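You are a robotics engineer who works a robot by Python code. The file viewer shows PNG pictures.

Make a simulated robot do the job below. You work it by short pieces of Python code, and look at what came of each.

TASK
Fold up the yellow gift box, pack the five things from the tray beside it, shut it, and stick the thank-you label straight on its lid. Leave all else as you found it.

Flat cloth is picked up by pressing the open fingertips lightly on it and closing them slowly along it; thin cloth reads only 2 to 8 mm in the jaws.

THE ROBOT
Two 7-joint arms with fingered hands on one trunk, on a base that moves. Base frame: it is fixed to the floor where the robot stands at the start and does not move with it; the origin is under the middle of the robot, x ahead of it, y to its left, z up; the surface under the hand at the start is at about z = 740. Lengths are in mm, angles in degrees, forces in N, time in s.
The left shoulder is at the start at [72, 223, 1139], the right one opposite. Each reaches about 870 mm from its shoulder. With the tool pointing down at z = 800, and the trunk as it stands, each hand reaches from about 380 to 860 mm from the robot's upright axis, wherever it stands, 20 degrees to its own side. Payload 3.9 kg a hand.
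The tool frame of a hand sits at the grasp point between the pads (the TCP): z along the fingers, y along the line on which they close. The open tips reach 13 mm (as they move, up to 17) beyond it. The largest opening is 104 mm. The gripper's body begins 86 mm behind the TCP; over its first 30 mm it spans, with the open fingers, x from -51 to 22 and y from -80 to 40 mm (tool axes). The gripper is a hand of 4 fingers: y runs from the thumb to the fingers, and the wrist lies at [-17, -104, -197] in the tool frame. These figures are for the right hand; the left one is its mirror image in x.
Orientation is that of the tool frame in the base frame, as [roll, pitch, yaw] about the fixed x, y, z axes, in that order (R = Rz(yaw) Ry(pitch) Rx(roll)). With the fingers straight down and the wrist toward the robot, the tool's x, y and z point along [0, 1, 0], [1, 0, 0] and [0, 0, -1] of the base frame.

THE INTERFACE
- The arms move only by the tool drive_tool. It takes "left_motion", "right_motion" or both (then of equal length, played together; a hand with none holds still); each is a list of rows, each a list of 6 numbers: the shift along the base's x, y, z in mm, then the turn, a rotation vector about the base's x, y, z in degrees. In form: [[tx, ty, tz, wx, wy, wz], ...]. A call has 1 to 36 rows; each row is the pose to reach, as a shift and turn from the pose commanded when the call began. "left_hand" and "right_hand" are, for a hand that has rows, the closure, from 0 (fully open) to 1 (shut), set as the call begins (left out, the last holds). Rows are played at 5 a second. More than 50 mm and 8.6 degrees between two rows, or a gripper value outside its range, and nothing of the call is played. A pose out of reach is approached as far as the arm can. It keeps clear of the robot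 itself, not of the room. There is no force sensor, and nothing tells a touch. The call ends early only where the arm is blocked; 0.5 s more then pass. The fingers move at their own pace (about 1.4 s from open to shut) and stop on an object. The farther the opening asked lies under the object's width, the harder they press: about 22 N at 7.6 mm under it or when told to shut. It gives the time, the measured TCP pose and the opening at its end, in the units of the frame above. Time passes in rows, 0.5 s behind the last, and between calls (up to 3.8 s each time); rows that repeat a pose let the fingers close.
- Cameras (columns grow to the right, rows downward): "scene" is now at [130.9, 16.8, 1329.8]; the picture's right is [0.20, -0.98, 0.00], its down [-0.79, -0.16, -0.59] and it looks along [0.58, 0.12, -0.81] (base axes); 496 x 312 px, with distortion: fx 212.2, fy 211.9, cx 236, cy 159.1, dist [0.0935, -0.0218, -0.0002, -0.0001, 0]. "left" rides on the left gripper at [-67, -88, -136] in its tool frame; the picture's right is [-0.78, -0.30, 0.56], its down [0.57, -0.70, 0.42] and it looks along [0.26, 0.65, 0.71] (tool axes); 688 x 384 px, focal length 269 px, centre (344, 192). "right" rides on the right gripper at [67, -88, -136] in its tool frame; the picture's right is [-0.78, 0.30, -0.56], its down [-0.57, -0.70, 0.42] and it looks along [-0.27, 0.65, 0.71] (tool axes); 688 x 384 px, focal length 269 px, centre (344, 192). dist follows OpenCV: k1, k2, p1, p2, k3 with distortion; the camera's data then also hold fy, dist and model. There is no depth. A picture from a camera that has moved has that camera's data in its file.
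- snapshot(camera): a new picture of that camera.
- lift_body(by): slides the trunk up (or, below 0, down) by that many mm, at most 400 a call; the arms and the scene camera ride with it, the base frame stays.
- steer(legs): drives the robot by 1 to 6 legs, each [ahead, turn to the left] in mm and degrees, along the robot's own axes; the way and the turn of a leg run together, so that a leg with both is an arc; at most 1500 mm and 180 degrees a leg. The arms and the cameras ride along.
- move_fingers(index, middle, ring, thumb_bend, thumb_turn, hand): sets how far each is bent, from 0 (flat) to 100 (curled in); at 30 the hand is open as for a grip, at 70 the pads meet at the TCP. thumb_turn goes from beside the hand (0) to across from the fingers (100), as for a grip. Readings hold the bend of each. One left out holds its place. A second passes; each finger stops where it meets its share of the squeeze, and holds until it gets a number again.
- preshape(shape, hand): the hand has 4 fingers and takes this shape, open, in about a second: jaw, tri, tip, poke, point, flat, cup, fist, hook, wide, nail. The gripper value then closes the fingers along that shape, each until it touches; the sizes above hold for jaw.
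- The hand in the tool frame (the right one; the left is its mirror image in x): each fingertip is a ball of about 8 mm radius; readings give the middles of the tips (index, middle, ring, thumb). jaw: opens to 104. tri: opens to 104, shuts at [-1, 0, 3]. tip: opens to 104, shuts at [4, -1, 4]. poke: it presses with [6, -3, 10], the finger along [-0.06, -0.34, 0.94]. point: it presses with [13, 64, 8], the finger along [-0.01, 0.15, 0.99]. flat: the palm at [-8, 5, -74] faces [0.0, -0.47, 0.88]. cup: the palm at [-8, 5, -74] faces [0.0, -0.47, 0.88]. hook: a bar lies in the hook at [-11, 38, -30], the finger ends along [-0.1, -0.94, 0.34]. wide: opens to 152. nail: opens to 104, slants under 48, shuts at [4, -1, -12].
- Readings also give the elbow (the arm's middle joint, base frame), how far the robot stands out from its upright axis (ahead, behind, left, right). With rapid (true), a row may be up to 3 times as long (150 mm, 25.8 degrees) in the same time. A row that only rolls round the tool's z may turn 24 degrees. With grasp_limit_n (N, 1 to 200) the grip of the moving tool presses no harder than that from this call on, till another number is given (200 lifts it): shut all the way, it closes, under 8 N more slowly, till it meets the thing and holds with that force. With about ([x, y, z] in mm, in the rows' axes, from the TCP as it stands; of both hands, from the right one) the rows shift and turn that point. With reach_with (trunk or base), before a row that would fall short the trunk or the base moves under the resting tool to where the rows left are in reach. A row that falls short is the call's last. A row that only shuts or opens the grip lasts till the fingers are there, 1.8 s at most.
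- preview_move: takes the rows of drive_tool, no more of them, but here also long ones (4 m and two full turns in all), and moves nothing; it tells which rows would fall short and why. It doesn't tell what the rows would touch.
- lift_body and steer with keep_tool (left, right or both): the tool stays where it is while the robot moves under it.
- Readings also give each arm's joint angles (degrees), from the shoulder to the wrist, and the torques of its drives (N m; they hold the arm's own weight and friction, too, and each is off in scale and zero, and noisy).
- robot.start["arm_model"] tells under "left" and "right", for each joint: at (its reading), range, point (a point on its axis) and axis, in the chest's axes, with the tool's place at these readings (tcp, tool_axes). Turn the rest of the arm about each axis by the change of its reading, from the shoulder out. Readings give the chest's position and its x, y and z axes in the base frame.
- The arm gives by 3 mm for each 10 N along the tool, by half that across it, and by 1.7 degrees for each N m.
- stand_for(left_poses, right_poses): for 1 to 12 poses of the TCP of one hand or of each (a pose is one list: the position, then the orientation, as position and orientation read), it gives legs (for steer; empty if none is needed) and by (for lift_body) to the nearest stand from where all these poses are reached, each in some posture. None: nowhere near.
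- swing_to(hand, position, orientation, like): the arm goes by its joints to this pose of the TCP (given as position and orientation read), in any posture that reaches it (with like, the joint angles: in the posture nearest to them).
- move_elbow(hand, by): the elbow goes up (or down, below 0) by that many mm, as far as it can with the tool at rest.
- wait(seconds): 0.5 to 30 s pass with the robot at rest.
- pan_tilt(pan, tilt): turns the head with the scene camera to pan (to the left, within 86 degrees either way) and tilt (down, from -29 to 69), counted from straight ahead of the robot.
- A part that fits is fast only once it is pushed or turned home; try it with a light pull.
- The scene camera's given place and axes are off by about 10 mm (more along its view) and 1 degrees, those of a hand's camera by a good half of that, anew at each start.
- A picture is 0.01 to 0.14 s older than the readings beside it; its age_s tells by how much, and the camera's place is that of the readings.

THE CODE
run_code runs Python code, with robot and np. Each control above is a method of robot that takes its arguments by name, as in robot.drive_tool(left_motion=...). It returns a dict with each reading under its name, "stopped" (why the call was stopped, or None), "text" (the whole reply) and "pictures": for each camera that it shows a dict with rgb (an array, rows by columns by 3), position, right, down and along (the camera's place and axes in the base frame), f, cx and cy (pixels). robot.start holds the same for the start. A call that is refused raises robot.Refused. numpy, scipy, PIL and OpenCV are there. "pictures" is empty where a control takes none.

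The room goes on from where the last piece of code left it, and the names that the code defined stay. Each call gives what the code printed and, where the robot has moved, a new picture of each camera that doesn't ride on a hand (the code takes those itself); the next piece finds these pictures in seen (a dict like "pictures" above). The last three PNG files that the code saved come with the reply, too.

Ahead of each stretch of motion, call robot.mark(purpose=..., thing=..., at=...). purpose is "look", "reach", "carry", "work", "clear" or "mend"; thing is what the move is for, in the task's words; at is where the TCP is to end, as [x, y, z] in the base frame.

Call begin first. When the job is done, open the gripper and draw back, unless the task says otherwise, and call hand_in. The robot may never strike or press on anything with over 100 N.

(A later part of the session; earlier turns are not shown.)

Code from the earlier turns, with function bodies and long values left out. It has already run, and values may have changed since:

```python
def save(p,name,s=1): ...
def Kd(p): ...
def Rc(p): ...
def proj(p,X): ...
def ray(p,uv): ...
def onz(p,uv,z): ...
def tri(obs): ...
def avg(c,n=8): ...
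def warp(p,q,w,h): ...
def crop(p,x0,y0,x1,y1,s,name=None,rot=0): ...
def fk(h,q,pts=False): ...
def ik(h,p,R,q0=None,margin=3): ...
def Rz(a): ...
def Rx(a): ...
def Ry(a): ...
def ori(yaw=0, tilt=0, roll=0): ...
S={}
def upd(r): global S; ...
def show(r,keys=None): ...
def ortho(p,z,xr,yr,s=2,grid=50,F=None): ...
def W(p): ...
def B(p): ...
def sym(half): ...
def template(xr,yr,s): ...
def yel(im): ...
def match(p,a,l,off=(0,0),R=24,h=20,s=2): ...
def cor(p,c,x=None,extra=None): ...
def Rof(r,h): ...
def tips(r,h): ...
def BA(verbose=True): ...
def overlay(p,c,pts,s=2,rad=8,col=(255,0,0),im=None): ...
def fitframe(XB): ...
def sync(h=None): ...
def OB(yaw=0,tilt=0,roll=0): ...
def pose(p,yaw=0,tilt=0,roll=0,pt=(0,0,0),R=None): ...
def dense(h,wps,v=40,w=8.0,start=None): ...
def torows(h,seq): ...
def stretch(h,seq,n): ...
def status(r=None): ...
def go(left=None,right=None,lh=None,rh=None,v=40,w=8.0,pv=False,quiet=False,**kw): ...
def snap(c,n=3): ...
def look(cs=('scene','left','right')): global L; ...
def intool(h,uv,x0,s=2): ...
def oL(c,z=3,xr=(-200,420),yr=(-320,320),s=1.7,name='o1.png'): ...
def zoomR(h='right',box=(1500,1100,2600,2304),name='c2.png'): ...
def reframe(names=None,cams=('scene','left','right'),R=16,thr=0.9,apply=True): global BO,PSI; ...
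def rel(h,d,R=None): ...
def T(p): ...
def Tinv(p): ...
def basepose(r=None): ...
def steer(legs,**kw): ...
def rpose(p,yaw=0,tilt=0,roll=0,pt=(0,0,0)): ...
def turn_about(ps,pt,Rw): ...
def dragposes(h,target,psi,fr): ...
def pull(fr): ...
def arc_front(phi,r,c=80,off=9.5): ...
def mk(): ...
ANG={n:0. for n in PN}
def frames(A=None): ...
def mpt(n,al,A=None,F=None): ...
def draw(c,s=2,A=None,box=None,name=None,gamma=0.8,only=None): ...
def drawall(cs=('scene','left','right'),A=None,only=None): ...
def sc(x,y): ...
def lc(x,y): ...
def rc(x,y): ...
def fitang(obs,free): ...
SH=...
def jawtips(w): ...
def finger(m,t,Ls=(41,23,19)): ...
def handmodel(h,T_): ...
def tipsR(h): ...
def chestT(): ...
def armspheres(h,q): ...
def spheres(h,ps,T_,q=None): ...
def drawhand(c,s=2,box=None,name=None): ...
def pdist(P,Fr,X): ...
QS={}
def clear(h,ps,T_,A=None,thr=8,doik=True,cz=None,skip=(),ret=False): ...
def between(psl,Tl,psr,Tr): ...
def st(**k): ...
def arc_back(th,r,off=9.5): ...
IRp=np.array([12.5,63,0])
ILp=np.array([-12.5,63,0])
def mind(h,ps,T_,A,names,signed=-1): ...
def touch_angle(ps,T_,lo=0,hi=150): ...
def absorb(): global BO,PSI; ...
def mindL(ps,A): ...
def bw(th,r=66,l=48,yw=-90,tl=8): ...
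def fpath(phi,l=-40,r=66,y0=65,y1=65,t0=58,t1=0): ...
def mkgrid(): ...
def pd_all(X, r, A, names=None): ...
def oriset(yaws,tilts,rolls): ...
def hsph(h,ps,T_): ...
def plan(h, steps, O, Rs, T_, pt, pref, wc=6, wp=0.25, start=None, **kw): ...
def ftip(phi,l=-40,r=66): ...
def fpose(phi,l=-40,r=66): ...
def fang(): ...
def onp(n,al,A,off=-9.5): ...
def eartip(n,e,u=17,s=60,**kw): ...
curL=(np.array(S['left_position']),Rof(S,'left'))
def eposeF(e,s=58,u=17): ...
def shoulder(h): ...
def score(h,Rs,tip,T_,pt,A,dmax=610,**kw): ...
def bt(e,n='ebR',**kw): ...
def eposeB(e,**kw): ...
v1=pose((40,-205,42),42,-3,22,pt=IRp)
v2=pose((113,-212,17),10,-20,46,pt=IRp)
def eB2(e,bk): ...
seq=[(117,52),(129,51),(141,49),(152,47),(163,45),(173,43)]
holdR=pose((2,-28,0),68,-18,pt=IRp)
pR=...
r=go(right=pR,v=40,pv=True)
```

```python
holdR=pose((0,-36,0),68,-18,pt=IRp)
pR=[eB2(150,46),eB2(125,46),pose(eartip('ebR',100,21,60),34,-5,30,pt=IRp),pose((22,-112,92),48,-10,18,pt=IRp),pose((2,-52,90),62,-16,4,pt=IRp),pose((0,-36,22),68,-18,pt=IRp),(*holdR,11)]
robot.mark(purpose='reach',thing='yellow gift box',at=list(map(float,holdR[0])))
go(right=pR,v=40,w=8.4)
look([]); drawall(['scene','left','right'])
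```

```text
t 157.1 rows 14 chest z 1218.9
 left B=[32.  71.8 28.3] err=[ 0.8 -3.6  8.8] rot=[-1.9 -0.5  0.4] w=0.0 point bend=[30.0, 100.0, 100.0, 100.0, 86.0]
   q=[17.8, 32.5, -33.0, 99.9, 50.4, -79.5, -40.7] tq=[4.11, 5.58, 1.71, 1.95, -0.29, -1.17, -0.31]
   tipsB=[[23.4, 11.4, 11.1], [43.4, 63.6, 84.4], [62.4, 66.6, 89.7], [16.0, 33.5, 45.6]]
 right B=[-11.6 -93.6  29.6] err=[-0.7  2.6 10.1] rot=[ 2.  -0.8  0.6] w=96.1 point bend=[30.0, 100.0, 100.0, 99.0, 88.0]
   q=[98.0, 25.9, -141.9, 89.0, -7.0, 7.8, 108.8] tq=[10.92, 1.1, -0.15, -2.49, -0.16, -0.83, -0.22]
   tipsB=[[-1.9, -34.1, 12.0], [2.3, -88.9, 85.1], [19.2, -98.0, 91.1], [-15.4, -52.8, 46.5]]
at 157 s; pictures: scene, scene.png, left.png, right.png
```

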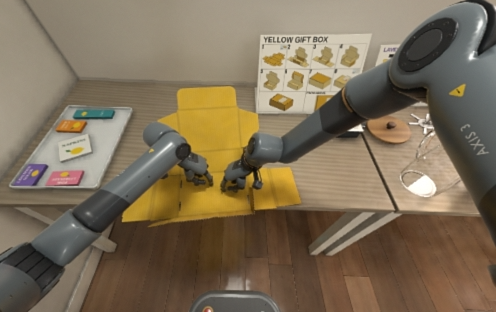

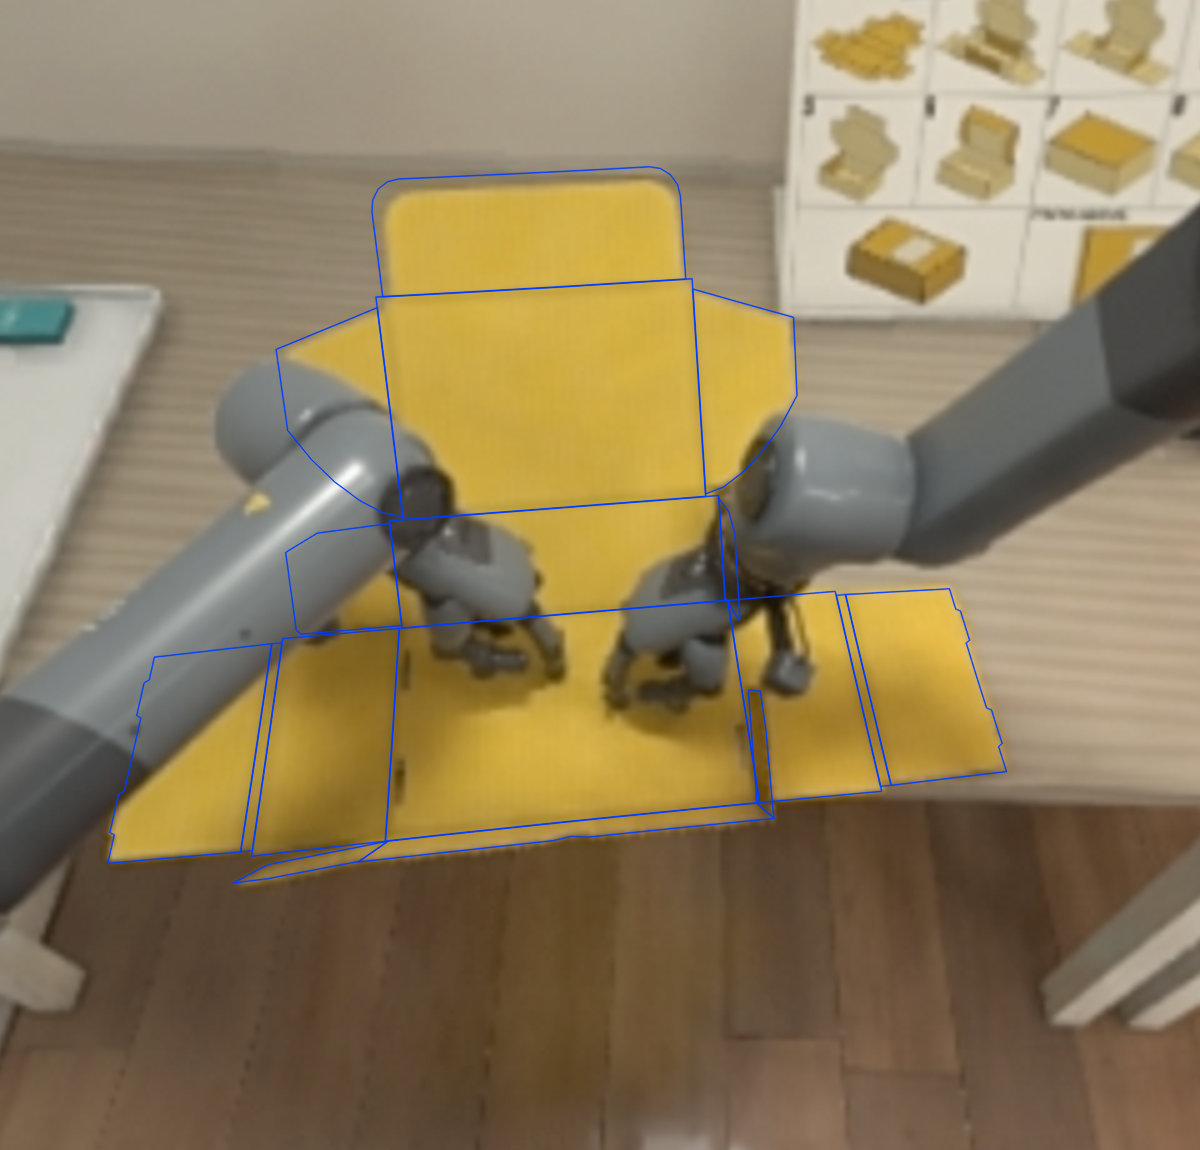

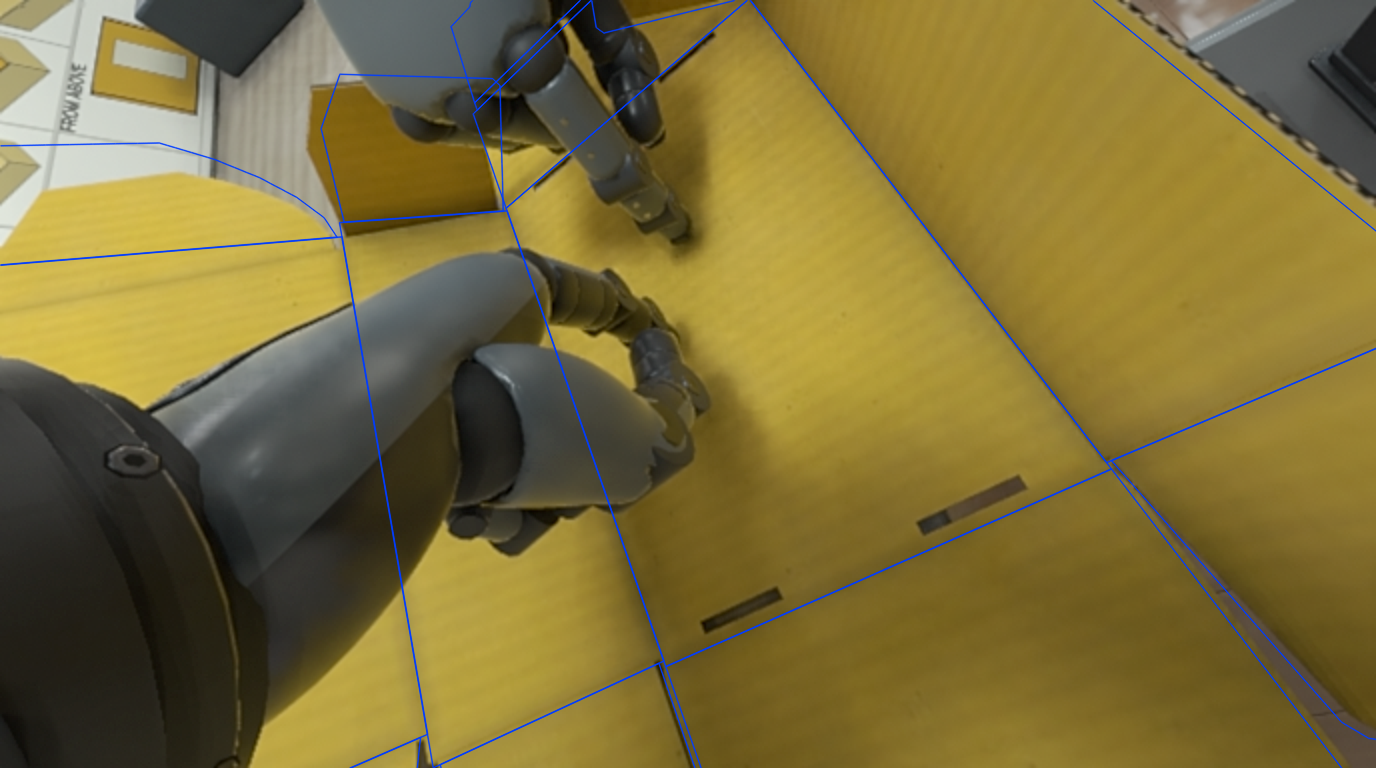

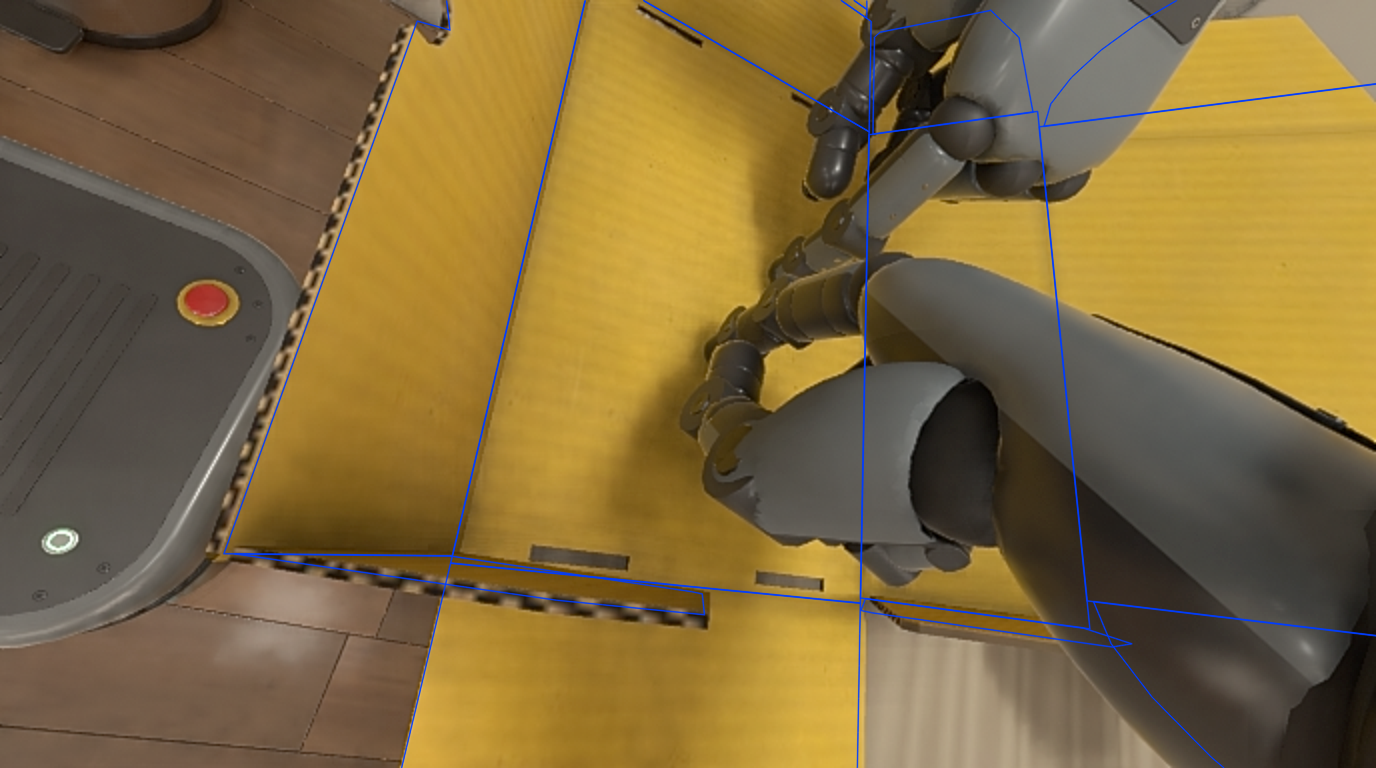

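```python
obs=[(sc(283,355),'dustL',(281,179)),(sc(786,320),'dustR',(281,-179)),(lc(174,174),'dustR',(226,-179)),(lc(48,191),'dustR',(281,-179)),(lc(312,88),'ebR',(141,-191)),(rc(707,624),'efR',(-141,-191)),(rc(222,553),'front',(-158,-118)),(rc(1298,16),'dustL',(281,179)),
(lc(1023,483),'floor',(-57,114)),(lc(704,626),'floor',(57,114)),(rc(530,553),'floor',(-57,-114)),(rc(823,585),'floor',(57,-114)),(sc(108,860),'roL',(-73,286)),(sc(1006,770),'roR',(-73,-286))]
fitang(obs,['front','back','efR','ebR','da','dl','dpsi']); absorb()
curR=(np.array(S['right_position']),Rof(S,'right'))
O,Rs=oriset(range(-150,21,10),range(-30,71,10),range(-75,46,15))
es=(-5,10,25,40,60,80,100,120,140,158,172)
def btL(e,**kw): return eartip('ebL',e,u=np.interp(e,[0,60,100],[35,25,21]),s=np.interp(e,[0,40],[64,58]),**kw)
steps=[(btL(e),st(ebL=max(e,0))) for e in es]
o=plan('left',steps,O,Rs,SH['point'],ILp,(-40,0,-30),other=hsph('right',curR,SH['point']),pan=['ebL'],cap=10,dmax=590)
QS.clear()
for (tp,A),oo in zip(steps,o): print(clear('left',pose(tp,*oo,pt=ILp),SH['point'],A,thr=8))
```

```text
{'front': 61.1, 'back': 38.9, 'efR': 88.0, 'ebR': 85.3, 'da': 0.3, 'dl': -0.3, 'dpsi': 0.1} res px [ 0.7 -0.6  0.2 -0.   3.2  0.2 -3.5  0.3  3.1 -0.4 -1.7 -0.2  1.   1.4
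 -1.7  1.1 -2.1  0.5  1.4  0.6  0.9 -1.  -1.8 -0.9 -0.   0.5  0.1  0.1]
box T [334.1 406.4 739. ] 7.1
[117. 182.  12.] [  0. -30. -45.] 7.9 best 8.9
[105. 183.  24.] [  0. -30. -45.] 7.3 best 7.6
[ 93. 178.  34.] [  0. -30. -45.] 9.2 best 10.0
[ 83. 170.  43.] [-10. -20. -45.] 10.0 best 10.0
[ 70. 156.  53.] [-20. -10. -45.] 10.0 best 10.0
[ 63. 138.  60.] [-20. -10. -45.] 10.0 best 10.0
[ 59. 118.  61.] [-20. -10. -45.] 10.0 best 10.0
[61. 98. 58.] [-20. -10. -45.] 10.0 best 10.0
[68. 80. 50.] [-20. -10. -45.] 10.0 best 10.0
[77. 68. 39.] [-20. -10. -45.] 10.0 best 10.0
[85. 62. 28.] [-20. -10. -45.] 10.0 best 10.0
ik0 el72 w-81 ebL-indexM:3 ebL-indexT:4 TABLE indexT:4
ik0 el78 w-82 ebL-indexT:0 ebL-indexM:0
ik0 el83 w-82 ebL-indexT:0 ebL-indexM:3
ik0 el88 w-80 ebL-indexT:0 ebL-indexM:4
ik0 el93 w-78 ebL-indexT:0 ebL-indexM:7
ik0 el97 w-77 ebL-indexT:0
ik0 el100 w-76 ebL-indexT:0
ik0 el100 w-74 ebL-indexT:0
ik0 el98 w-73 ebL-indexT:0
ik0 el95 w-71 ebL-indexT:-0 ebL-indexM:7
ik0 el92 w-70 ebL-indexT:-0 ebL-indexM:5
at 157 s; pictures: none, as the robot has not moved
```

```python
def eBL(e,**kw):
    k=[-5,25,50,120,172]
    return pose(btL(e,**kw),np.interp(e,k,[2,0,-14,-26,-38]),np.interp(e,k,[-31,-28,-17,-6,-2]),np.interp(e,k,[-48,-47,-45,-38,-30]),pt=ILp)
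QS.clear()
p0=pose((24,16,30),-82,-16,pt=ILp); v0=pose((30,130,45),-45,-15,-20,pt=ILp); v1=pose((62,208,38),-20,-22,-35,pt=ILp); v2=pose((119,214,16),0,-30,-47,pt=ILp)
pL=[(*p0,16),v0,v1,v2,(*eBL(-5),16)]
for p in dense('left',pL,25,10): print(B(p[0]+p[1]@ILp).round(0),clear('left',p,SH['point']),between(p,SH['point'],curR,SH['point']))
r=go(left=pL+[eBL(e) for e in (25,60,100,140,170)],v=60,w=15,pv=True)
```

```text
[23. 15. 15.] ik0 el101 w-81 floor+indexT:4 TABLE indexT:7 hands indexP/indexP:18
[24. 16. 30.] ik0 el104 w-82  hands indexM/indexP:21
[25. 37. 34.] ik0 el104 w-82  hands indexM/indexP:42
[27. 59. 37.] ik0 el105 w-83  hands indexM/indexP:65
[28. 82. 40.] ik0 el105 w-84  hands indexM/indexP:89
[ 29. 105.  43.] ik0 el104 w-85  hands indexM/indexP:114
[ 30. 130.  45.] ik0 el104 w-85  hands indexT/indexP:139
[ 41. 155.  43.] ik0 el99 w-86  hands indexT/indexP:166
[ 52. 181.  41.] ik0 el93 w-87  hands indexT/indexP:194
[ 62. 208.  38.] ik0 el87 w-88  hands indexT/indexP:222
[ 81. 210.  31.] ik0 el80 w-87  hands indexT/indexP:230
[100. 212.  24.] ik0 el73 w-86  hands indexT/indexP:239
[119. 214.  16.] ik0 el64 w-85  hands indexT/indexP:250
[118. 203.  15.] ik0 el66 w-84 TABLE indexT:7 hands indexT/indexM:241
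[117. 193.  13.] ik0 el68 w-84 ebL-indexT:5 TABLE indexT:5 hands indexT/indexM:231
[117. 182.  12.] ik0 el69 w-83 ebL-indexM:5 ebL-indexT:5 TABLE indexT:4 hands indexT/indexM:222
17 rows: every row is in reach
left fingertips at the last pose, as now bent (base frame): [[478.0, 410.0, 770.0], [458.0, 492.0, 809.0], [468.0, 508.0, 804.0], [460.0, 437.0, 798.0]]
at 157 s; pictures: scene
```

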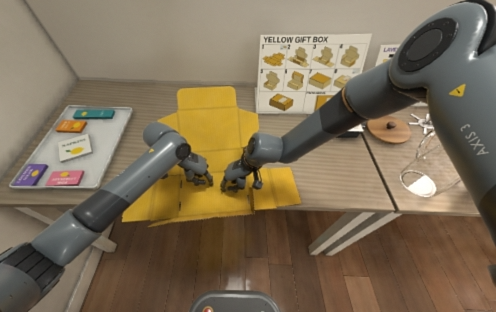

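```python
robot.mark(purpose='reach',thing='yellow gift box left back ear',at=list(map(float,eBL(-5)[0])))
go(left=pL,v=42,w=8.4)
robot.mark(purpose='work',thing='yellow gift box left back ear',at=list(map(float,eBL(170)[0])))
go(left=[eBL(e) for e in range(5,106,10)],v=40)
ANG['ebL']=105
look([]); drawall(['scene','left','right'])
```

```text
t 161.9 rows 18 chest z 1218.9
 left B=[ 60.5 213.5  25.4] err=[-1.   0.6  1. ] rot=[ 0.2  0.  -0.3] w=0.0 point bend=[29.0, 100.0, 100.0, 100.0, 86.0]
   q=[13.4, 30.4, 4.3, 70.1, 76.9, -83.2, -2.3] tq=[11.61, 10.58, 4.81, 7.76, 0.47, 0.06, -0.14]
   tipsB=[[115.8, 183.1, 13.2], [82.2, 260.0, 52.0], [81.6, 276.9, 41.4], [100.8, 207.6, 44.3]]
 right B=[-11.4 -95.4  26.4] err=[-0.1  0.6  6.9] rot=[ 2.4 -0.5  0.5] w=0.1 point bend=[25.0, 100.0, 100.0, 99.0, 88.0]
   q=[97.9, 26.6, -141.7, 89.3, -7.3, 7.8, 108.5] tq=[12.44, 0.6, 1.69, -2.58, 0.17, -0.46, -0.12]
   tipsB=[[-0.5, -32.0, 8.7], [2.8, -91.1, 81.9], [19.8, -100.3, 87.7], [-15.0, -54.7, 43.5]]
t 165.4 rows 11 chest z 1218.6
 left B=[  6.4 153.2  60.3] err=[-1.6  1.2  0.5] rot=[-0.2  0.1  0.4] w=96.2 point bend=[29.0, 100.0, 100.0, 100.0, 86.0]
   q=[-3.6, 27.3, 1.9, 103.4, 69.8, -76.7, -3.7] tq=[7.64, 6.51, 4.62, 8.28, 0.49, 0.29, -0.16]
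   tipsB=[[58.4, 114.2, 62.0], [25.2, 193.9, 96.8], [30.2, 211.3, 88.4], [37.8, 139.6, 89.4]]
 right B=[-11.  -91.7  28.1] err=[0.3 4.3 8.6] rot=[ 2.4 -0.9  0.3] w=0.1 point bend=[29.0, 100.0, 100.0, 99.0, 88.0]
   q=[98.1, 26.4, -141.7, 89.4, -7.1, 7.4, 108.8] tq=[10.95, 1.55, -1.29, -1.83, -0.35, -0.15, -0.28]
   tipsB=[[-1.1, -30.0, 11.4], [2.8, -87.5, 83.7], [19.7, -96.7, 89.6], [-14.6, -51.0, 45.3]]
at 166 s; pictures: scene, scene.png, left.png, right.png
```

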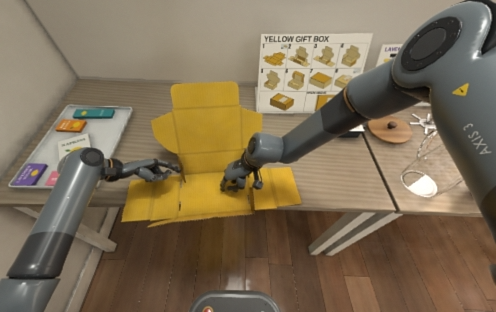

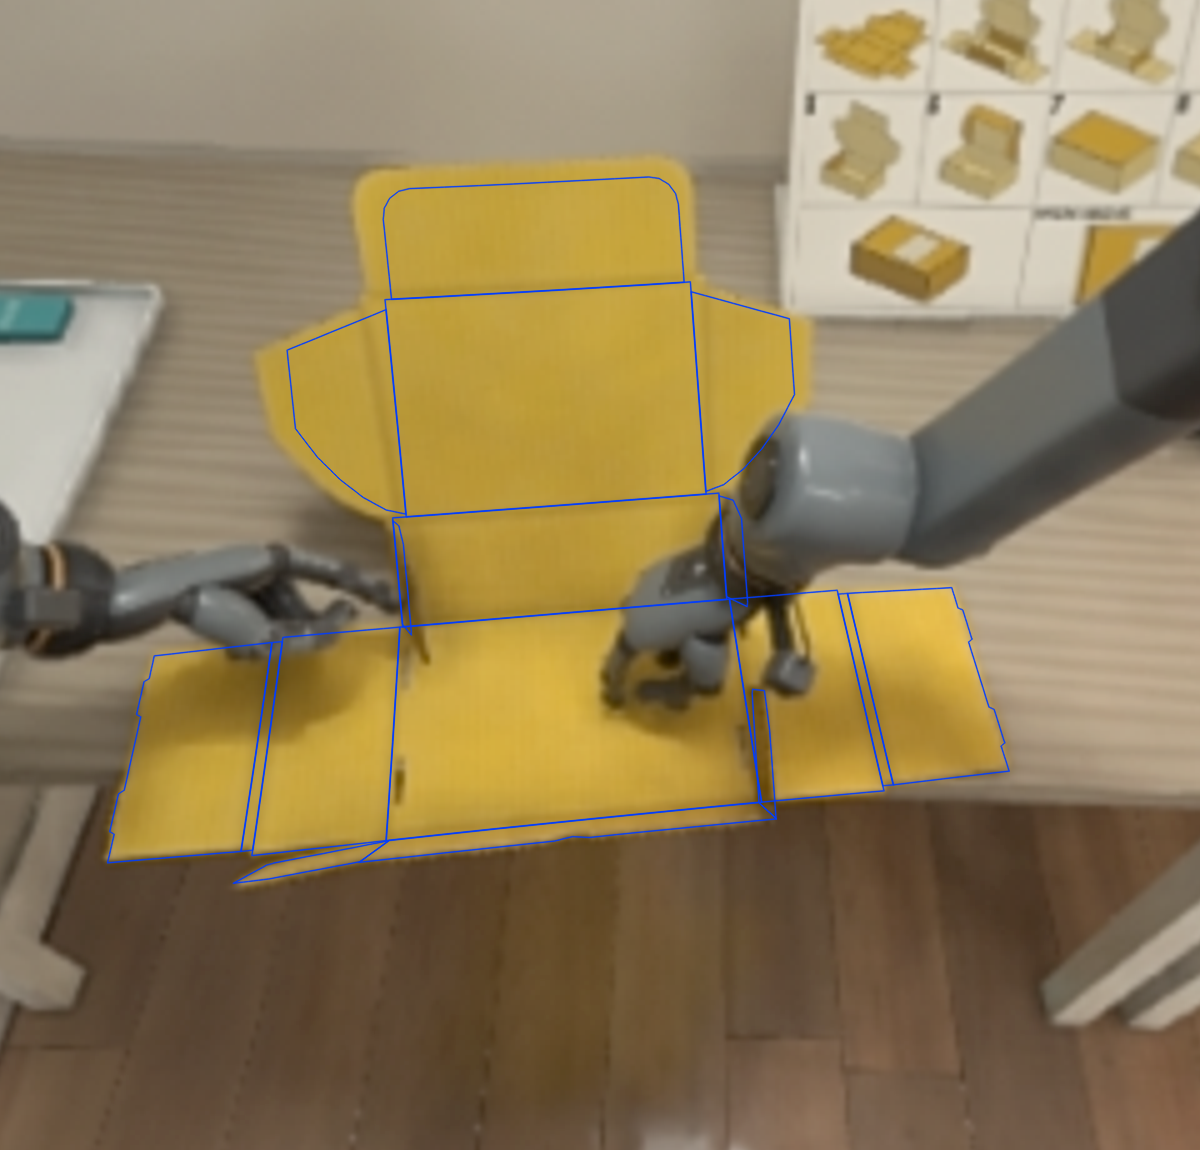

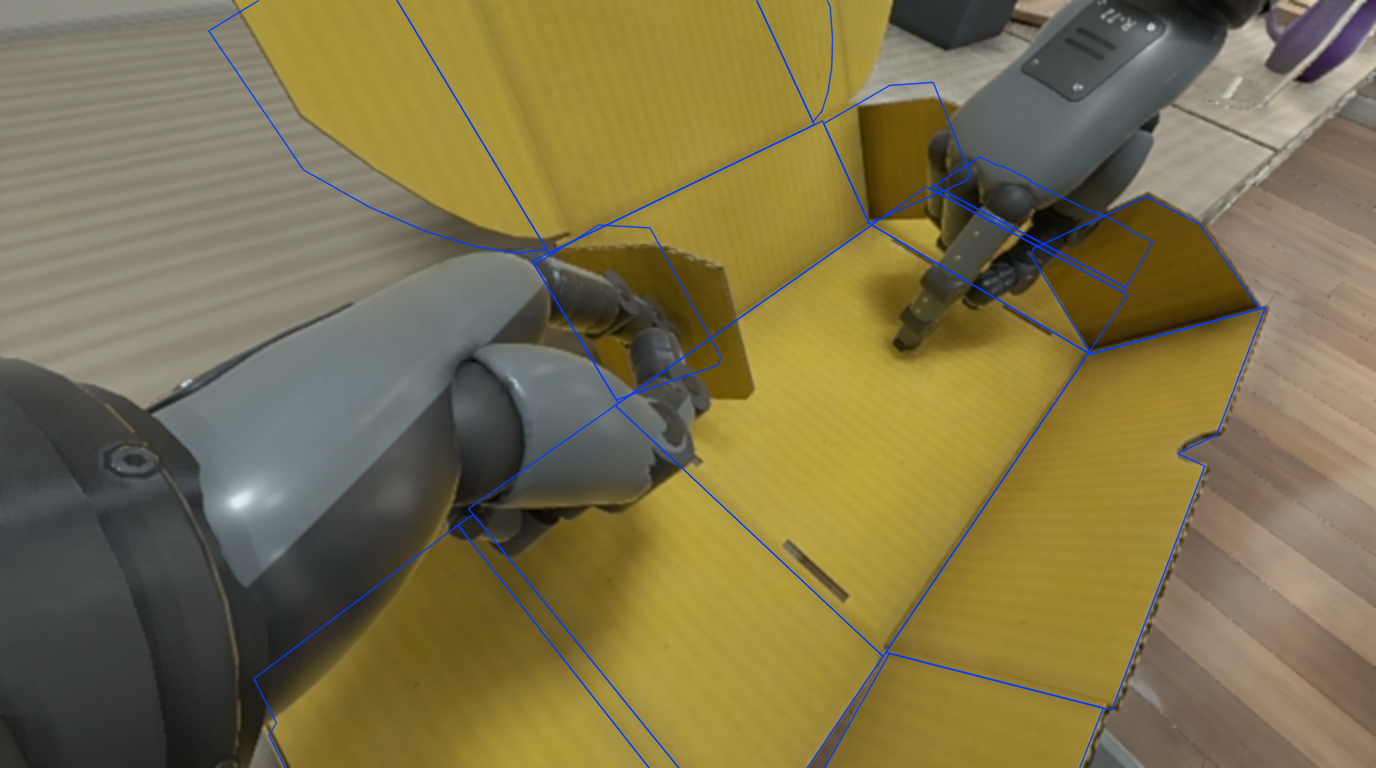

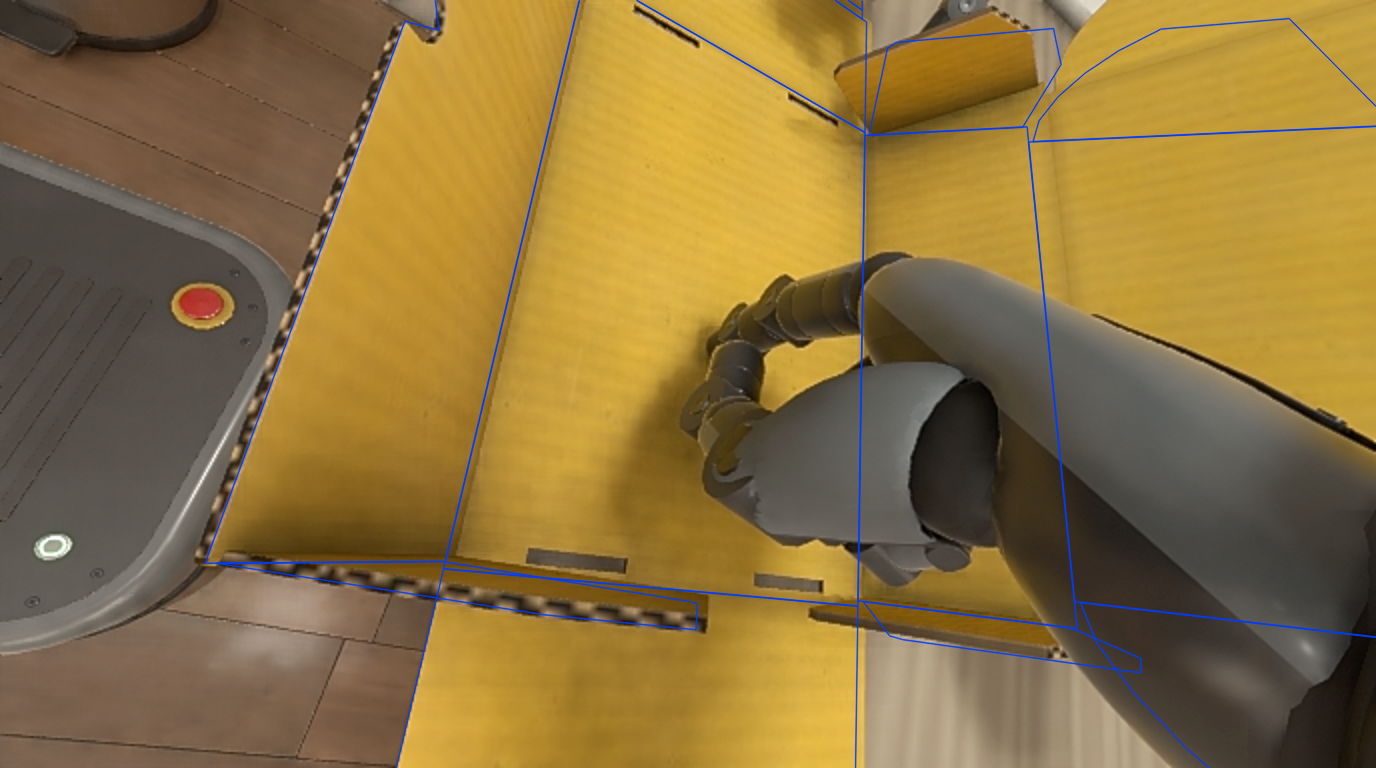

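```python
ANG['back']=56
def eBL2(e,bk,u=21):
    k=[-5,25,50,120,172]
    return pose(eartip('ebL',e,u=u,s=58,back=bk),np.interp(e,k,[2,0,-14,-26,-42]),np.interp(e,k,[-31,-28,-17,-6,0]),np.interp(e,k,[-48,-47,-45,-38,-28]),pt=ILp)
seq=[(117,56,30),(129,55,26),(141,53,23),(152,51,21),(163,48,21),(173,45,21)]
QS.clear()
for e,bk,u in seq: print(e,clear('left',eBL2(e,bk,u),SH['point'],st(ebL=e,back=bk)),between(eBL2(e,bk,u),SH['point'],curR,SH['point']))
go(left=[eBL2(*x) for x in seq],v=40)
ANG.update(ebL=172,back=45); look([]); drawall(['left','right'])
```

```text
117 ik0 el106 w-75 ebL-indexT:0 ebL-indexM:8 hands indexT/indexP:116
129 ik0 el105 w-74 ebL-indexT:0 ebL-indexM:7 hands indexT/indexP:106
141 ik0 el103 w-73 ebL-indexT:-0 ebL-indexM:6 hands indexT/indexP:100
152 ik0 el100 w-73 ebL-indexT:0 ebL-indexM:6 hands indexT/indexP:98
163 ik0 el97 w-72 ebL-indexT:-0 ebL-indexM:6 hands indexT/indexP:99
173 ik0 el94 w-71 back+indexT:7 ebL-indexT:-0 ebL-indexM:6 hands indexT/indexM:103
t 167.2 rows 6 chest z 1218.2
 left B=[ 44.4 112.4  24.1] err=[0.9 0.  1.8] rot=[-0.   0.1  0.2] w=96.2 point bend=[30.0, 100.0, 100.0, 100.0, 86.0]
   q=[5.3, 25.6, -6.9, 93.8, 65.4, -71.9, -20.4] tq=[10.25, 5.77, 4.41, 7.1, 0.12, 0.44, -0.08]
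   tipsB=[[83.1, 63.0, 29.9], [63.5, 144.1, 68.5], [74.0, 160.3, 63.6], [64.7, 89.2, 56.7]]
 right B=[-10.9 -91.4  27.8] err=[0.4 4.6 8.3] rot=[ 2.4 -0.8  0.3] w=95.7 point bend=[29.0, 100.0, 100.0, 99.0, 88.0]
   q=[98.2, 26.2, -141.8, 89.4, -7.1, 7.4, 108.9] tq=[11.03, 1.37, -1.87, -1.79, -0.33, 0.03, -0.27]
   tipsB=[[-0.1, -30.0, 11.7], [3.0, -87.1, 83.4], [19.9, -96.3, 89.3], [-14.5, -50.7, 44.9]]
at 167 s; pictures: scene, left.png, right.png
```

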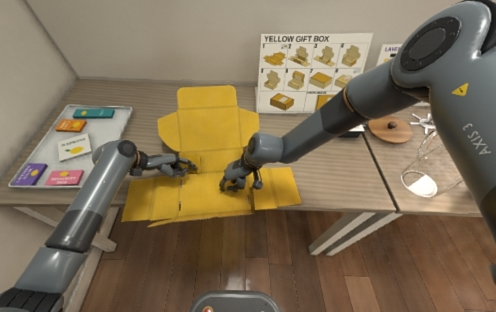

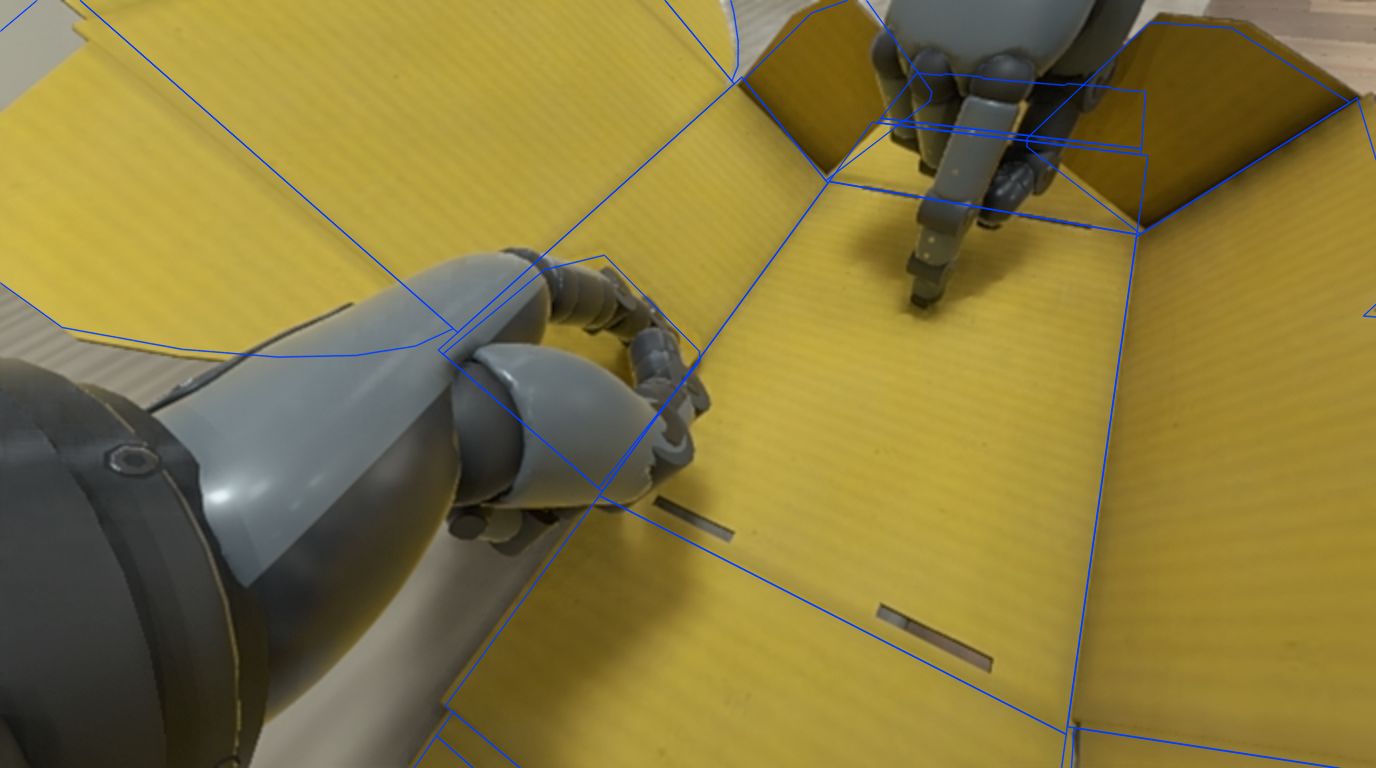

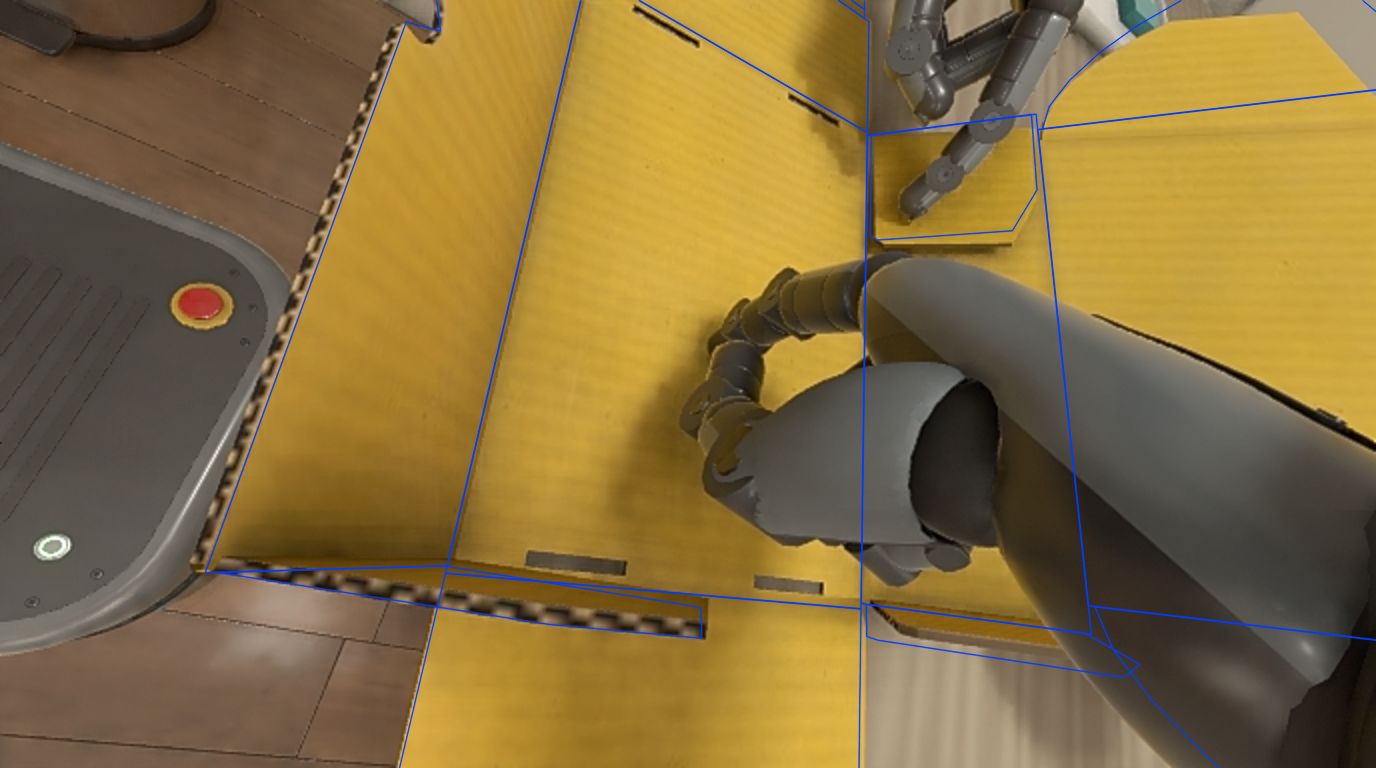

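```python
ANG.update(ebL=87,back=40)
es=(-18,0,20,40,60,80,100,120,140,158,173)
def ftL(e,fr=None):
    fr=np.interp(e,[0,50,120,173],[62,70,68,60]) if fr is None else fr
    return eartip('efL',e,u=17,s=58,front=fr)
steps=[(ftL(e),st(efL=max(e,-5),front=np.interp(e,[0,50,120,173],[62,70,68,60]))) for e in es]
o=plan('left',steps,O,Rs,SH['point'],ILp,(-55,20,0),other=hsph('right',curR,SH['point']),pan=['efL'],cap=10,dmax=590)
QS.clear()
for (tp,A),oo in zip(steps,o): print(clear('left',pose(tp,*oo,pt=ILp),SH['point'],A,thr=8))
```

```text
[-112.  172.    4.] [-40.  50.   0.] 10.0 best 10.0
[-96. 177.  12.] [-40.  50.   0.] 9.6 best 10.0
[-77. 177.  22.] [-40.  40.   0.] 10.0 best 10.0
[-58. 170.  29.] [-50.  30.   0.] 9.7 best 10.0
[-43. 156.  33.] [-50.  30.   0.] 10.0 best 10.0
[-33. 138.  37.] [-60.  20.   0.] 10.0 best 10.0
[-31. 118.  39.] [-60.  20.   0.] 10.0 best 10.0
[-35.  98.  38.] [-60.  20.   0.] 10.0 best 10.0
[-46.  80.  36.] [-70.  20.   0.] 10.0 best 10.0
[-60.  68.  31.] [-80.  10.   0.] 10.0 best 10.0
[-74.  62.  25.] [-90.  10.   0.] 8.8 best 10.0
ik0 el93 w-75 
ik0 el94 w-74 efL-indexT:-0 efL-indexM:2
ik0 el106 w-65 efL-indexT:0 efL-indexM:2
ik0 el111 w-67 efL-indexT:0 efL-indexM:2
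ik0 el111 w-66 efL-indexT:-0 efL-indexM:4
ik0 el113 w-72 efL-indexT:0 efL-indexM:3
ik0 el115 w-71 efL-indexT:0 efL-indexM:4
ik0 el116 w-69 efL-indexT:-0 efL-indexM:6
ik0 el113 w-75 efL-indexT:0 efL-indexM:7
ik0 el115 w-81 efL-indexT:-0
ik0 el111 w-85 front+indexT:7 efL-indexT:-0
at 167 s; pictures: none, as the robot has not moved
```

```python
def eFL(e,fr=None):
    k=[-18,20,60,100,140,173]
    return pose(ftL(e,fr),np.interp(e,k,[-38,-42,-50,-60,-75,-95]),np.interp(e,k,[48,42,32,24,17,10]),np.interp(e,k,[10,8,3,0,0,0]),pt=ILp)
QS.clear()
pL=[eBL2(148,42),eBL2(120,42),eBL2(90,42),pose((25,190,50),-30,10,-25,pt=ILp),pose((-80,222,28),-36,38,0,pt=ILp),pose((-114,205,8),-38,46,8,pt=ILp),eFL(-18)]
for p in dense('left',pL,30,10): print(B(p[0]+p[1]@ILp).round(0),clear('left',p,SH['point'],skip=('ebL',)))
for e in (0,30,60,90,120,150,173): print(e,clear('left',eFL(e),SH['point'],st(efL=e,front=np.interp(e,[0,50,120,173],[62,70,68,60]))),between(eFL(e),SH['point'],curR,SH['point']))
r=go(left=pL+[eFL(e) for e in (20,60,100,140,173)],v=60,w=15,pv=True)
if 'every row is in reach' in r['text']:
    robot.mark(purpose='reach',thing='yellow gift box left front ear',at=list(map(float,eFL(-18)[0])))
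    go(left=pL,v=42,w=8.4,quiet=True)
    robot.mark(purpose='work',thing='yellow gift box left front ear',at=list(map(float,eFL(173)[0])))
    go(left=[eFL(e) for e in range(-6,115,12)],v=40)
    ANG.update(efL=114,front=68)
    look([]); drawall(['scene','left','right'])
```

```text
[69. 74. 45.] ik0 el100 w-74 
[58. 98. 57.] ik0 el104 w-75 
[ 56. 128.  59.] ik0 el102 w-79 
[ 47. 149.  56.] ik0 el106 w-74 
[ 36. 170.  53.] ik0 el109 w-69 
[ 25. 190.  50.] ik0 el111 w-64 
[  0. 198.  45.] ik0 el114 w-59 
[-26. 206.  40.] ik0 el114 w-55 
[-52. 214.  35.] ik0 el112 w-56 
[-80. 222.  28.] ik0 el107 w-61 
[-97. 213.  18.] ik0 el103 w-66 
[-114.  205.    8.] ik0 el98 w-71 
[-113.  188.    6.] ik0 el98 w-70 
[-112.  172.    4.] ik0 el98 w-70 
0 ik0 el101 w-68 efL-indexT:-0 efL-indexM:2 hands indexT/indexM:209
30 ik0 el106 w-64 efL-indexT:0 efL-indexM:4 hands indexT/indexM:194
60 ik0 el110 w-64 efL-indexT:-0 efL-indexM:4 hands indexT/indexP:170
90 ik0 el112 w-67 efL-indexT:0 efL-indexM:5 hands indexT/indexP:139
120 ik0 el112 w-73 efL-indexT:-0 efL-indexM:6 hands indexT/indexP:111
150 ik0 el111 w-80 efL-indexT:0 hands indexT/indexM:96
173 ik0 el108 w-86 front+indexT:7 efL-indexT:-0 hands indexM/indexP:98
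17 rows: every row is in reach
left fingertips at the last pose, as now bent (base frame): [[321.0, 415.0, 765.0], [354.0, 489.0, 808.0], [374.0, 491.0, 812.0], [320.0, 452.0, 786.0]]
t 173.6 rows 11 chest z 1219.1
 left B=[-46.6 163.2  16. ] err=[-0.6  0.9  0.4] rot=[-0.2 -0.1  0.2] w=0.0 point bend=[29.0, 100.0, 100.0, 100.0, 86.0]
   q=[-19.9, 47.5, -9.3, 112.4, 95.0, -44.1, -69.2] tq=[3.53, 7.57, 6.5, 6.48, 0.61, 0.03, -0.12]
   tipsB=[[-33.6, 104.7, 40.9], [-48.1, 192.6, 65.7], [-32.6, 204.7, 68.9], [-55.9, 138.6, 52.4]]
 right B=[-10.  -91.5  28.2] err=[1.3 4.5 8.7] rot=[ 2.4 -0.9  0.3] w=0.1 point bend=[29.0, 100.0, 100.0, 99.0, 88.0]
   q=[98.0, 26.3, -141.6, 89.4, -7.1, 7.4, 108.8] tq=[10.75, 1.6, -2.22, -1.78, -0.35, 0.01, -0.27]
   tipsB=[[0.1, -29.5, 11.9], [3.8, -87.3, 83.8], [20.7, -96.5, 89.7], [-13.6, -50.8, 45.4]]
at 174 s; pictures: scene, scene.png, left.png, right.png
```

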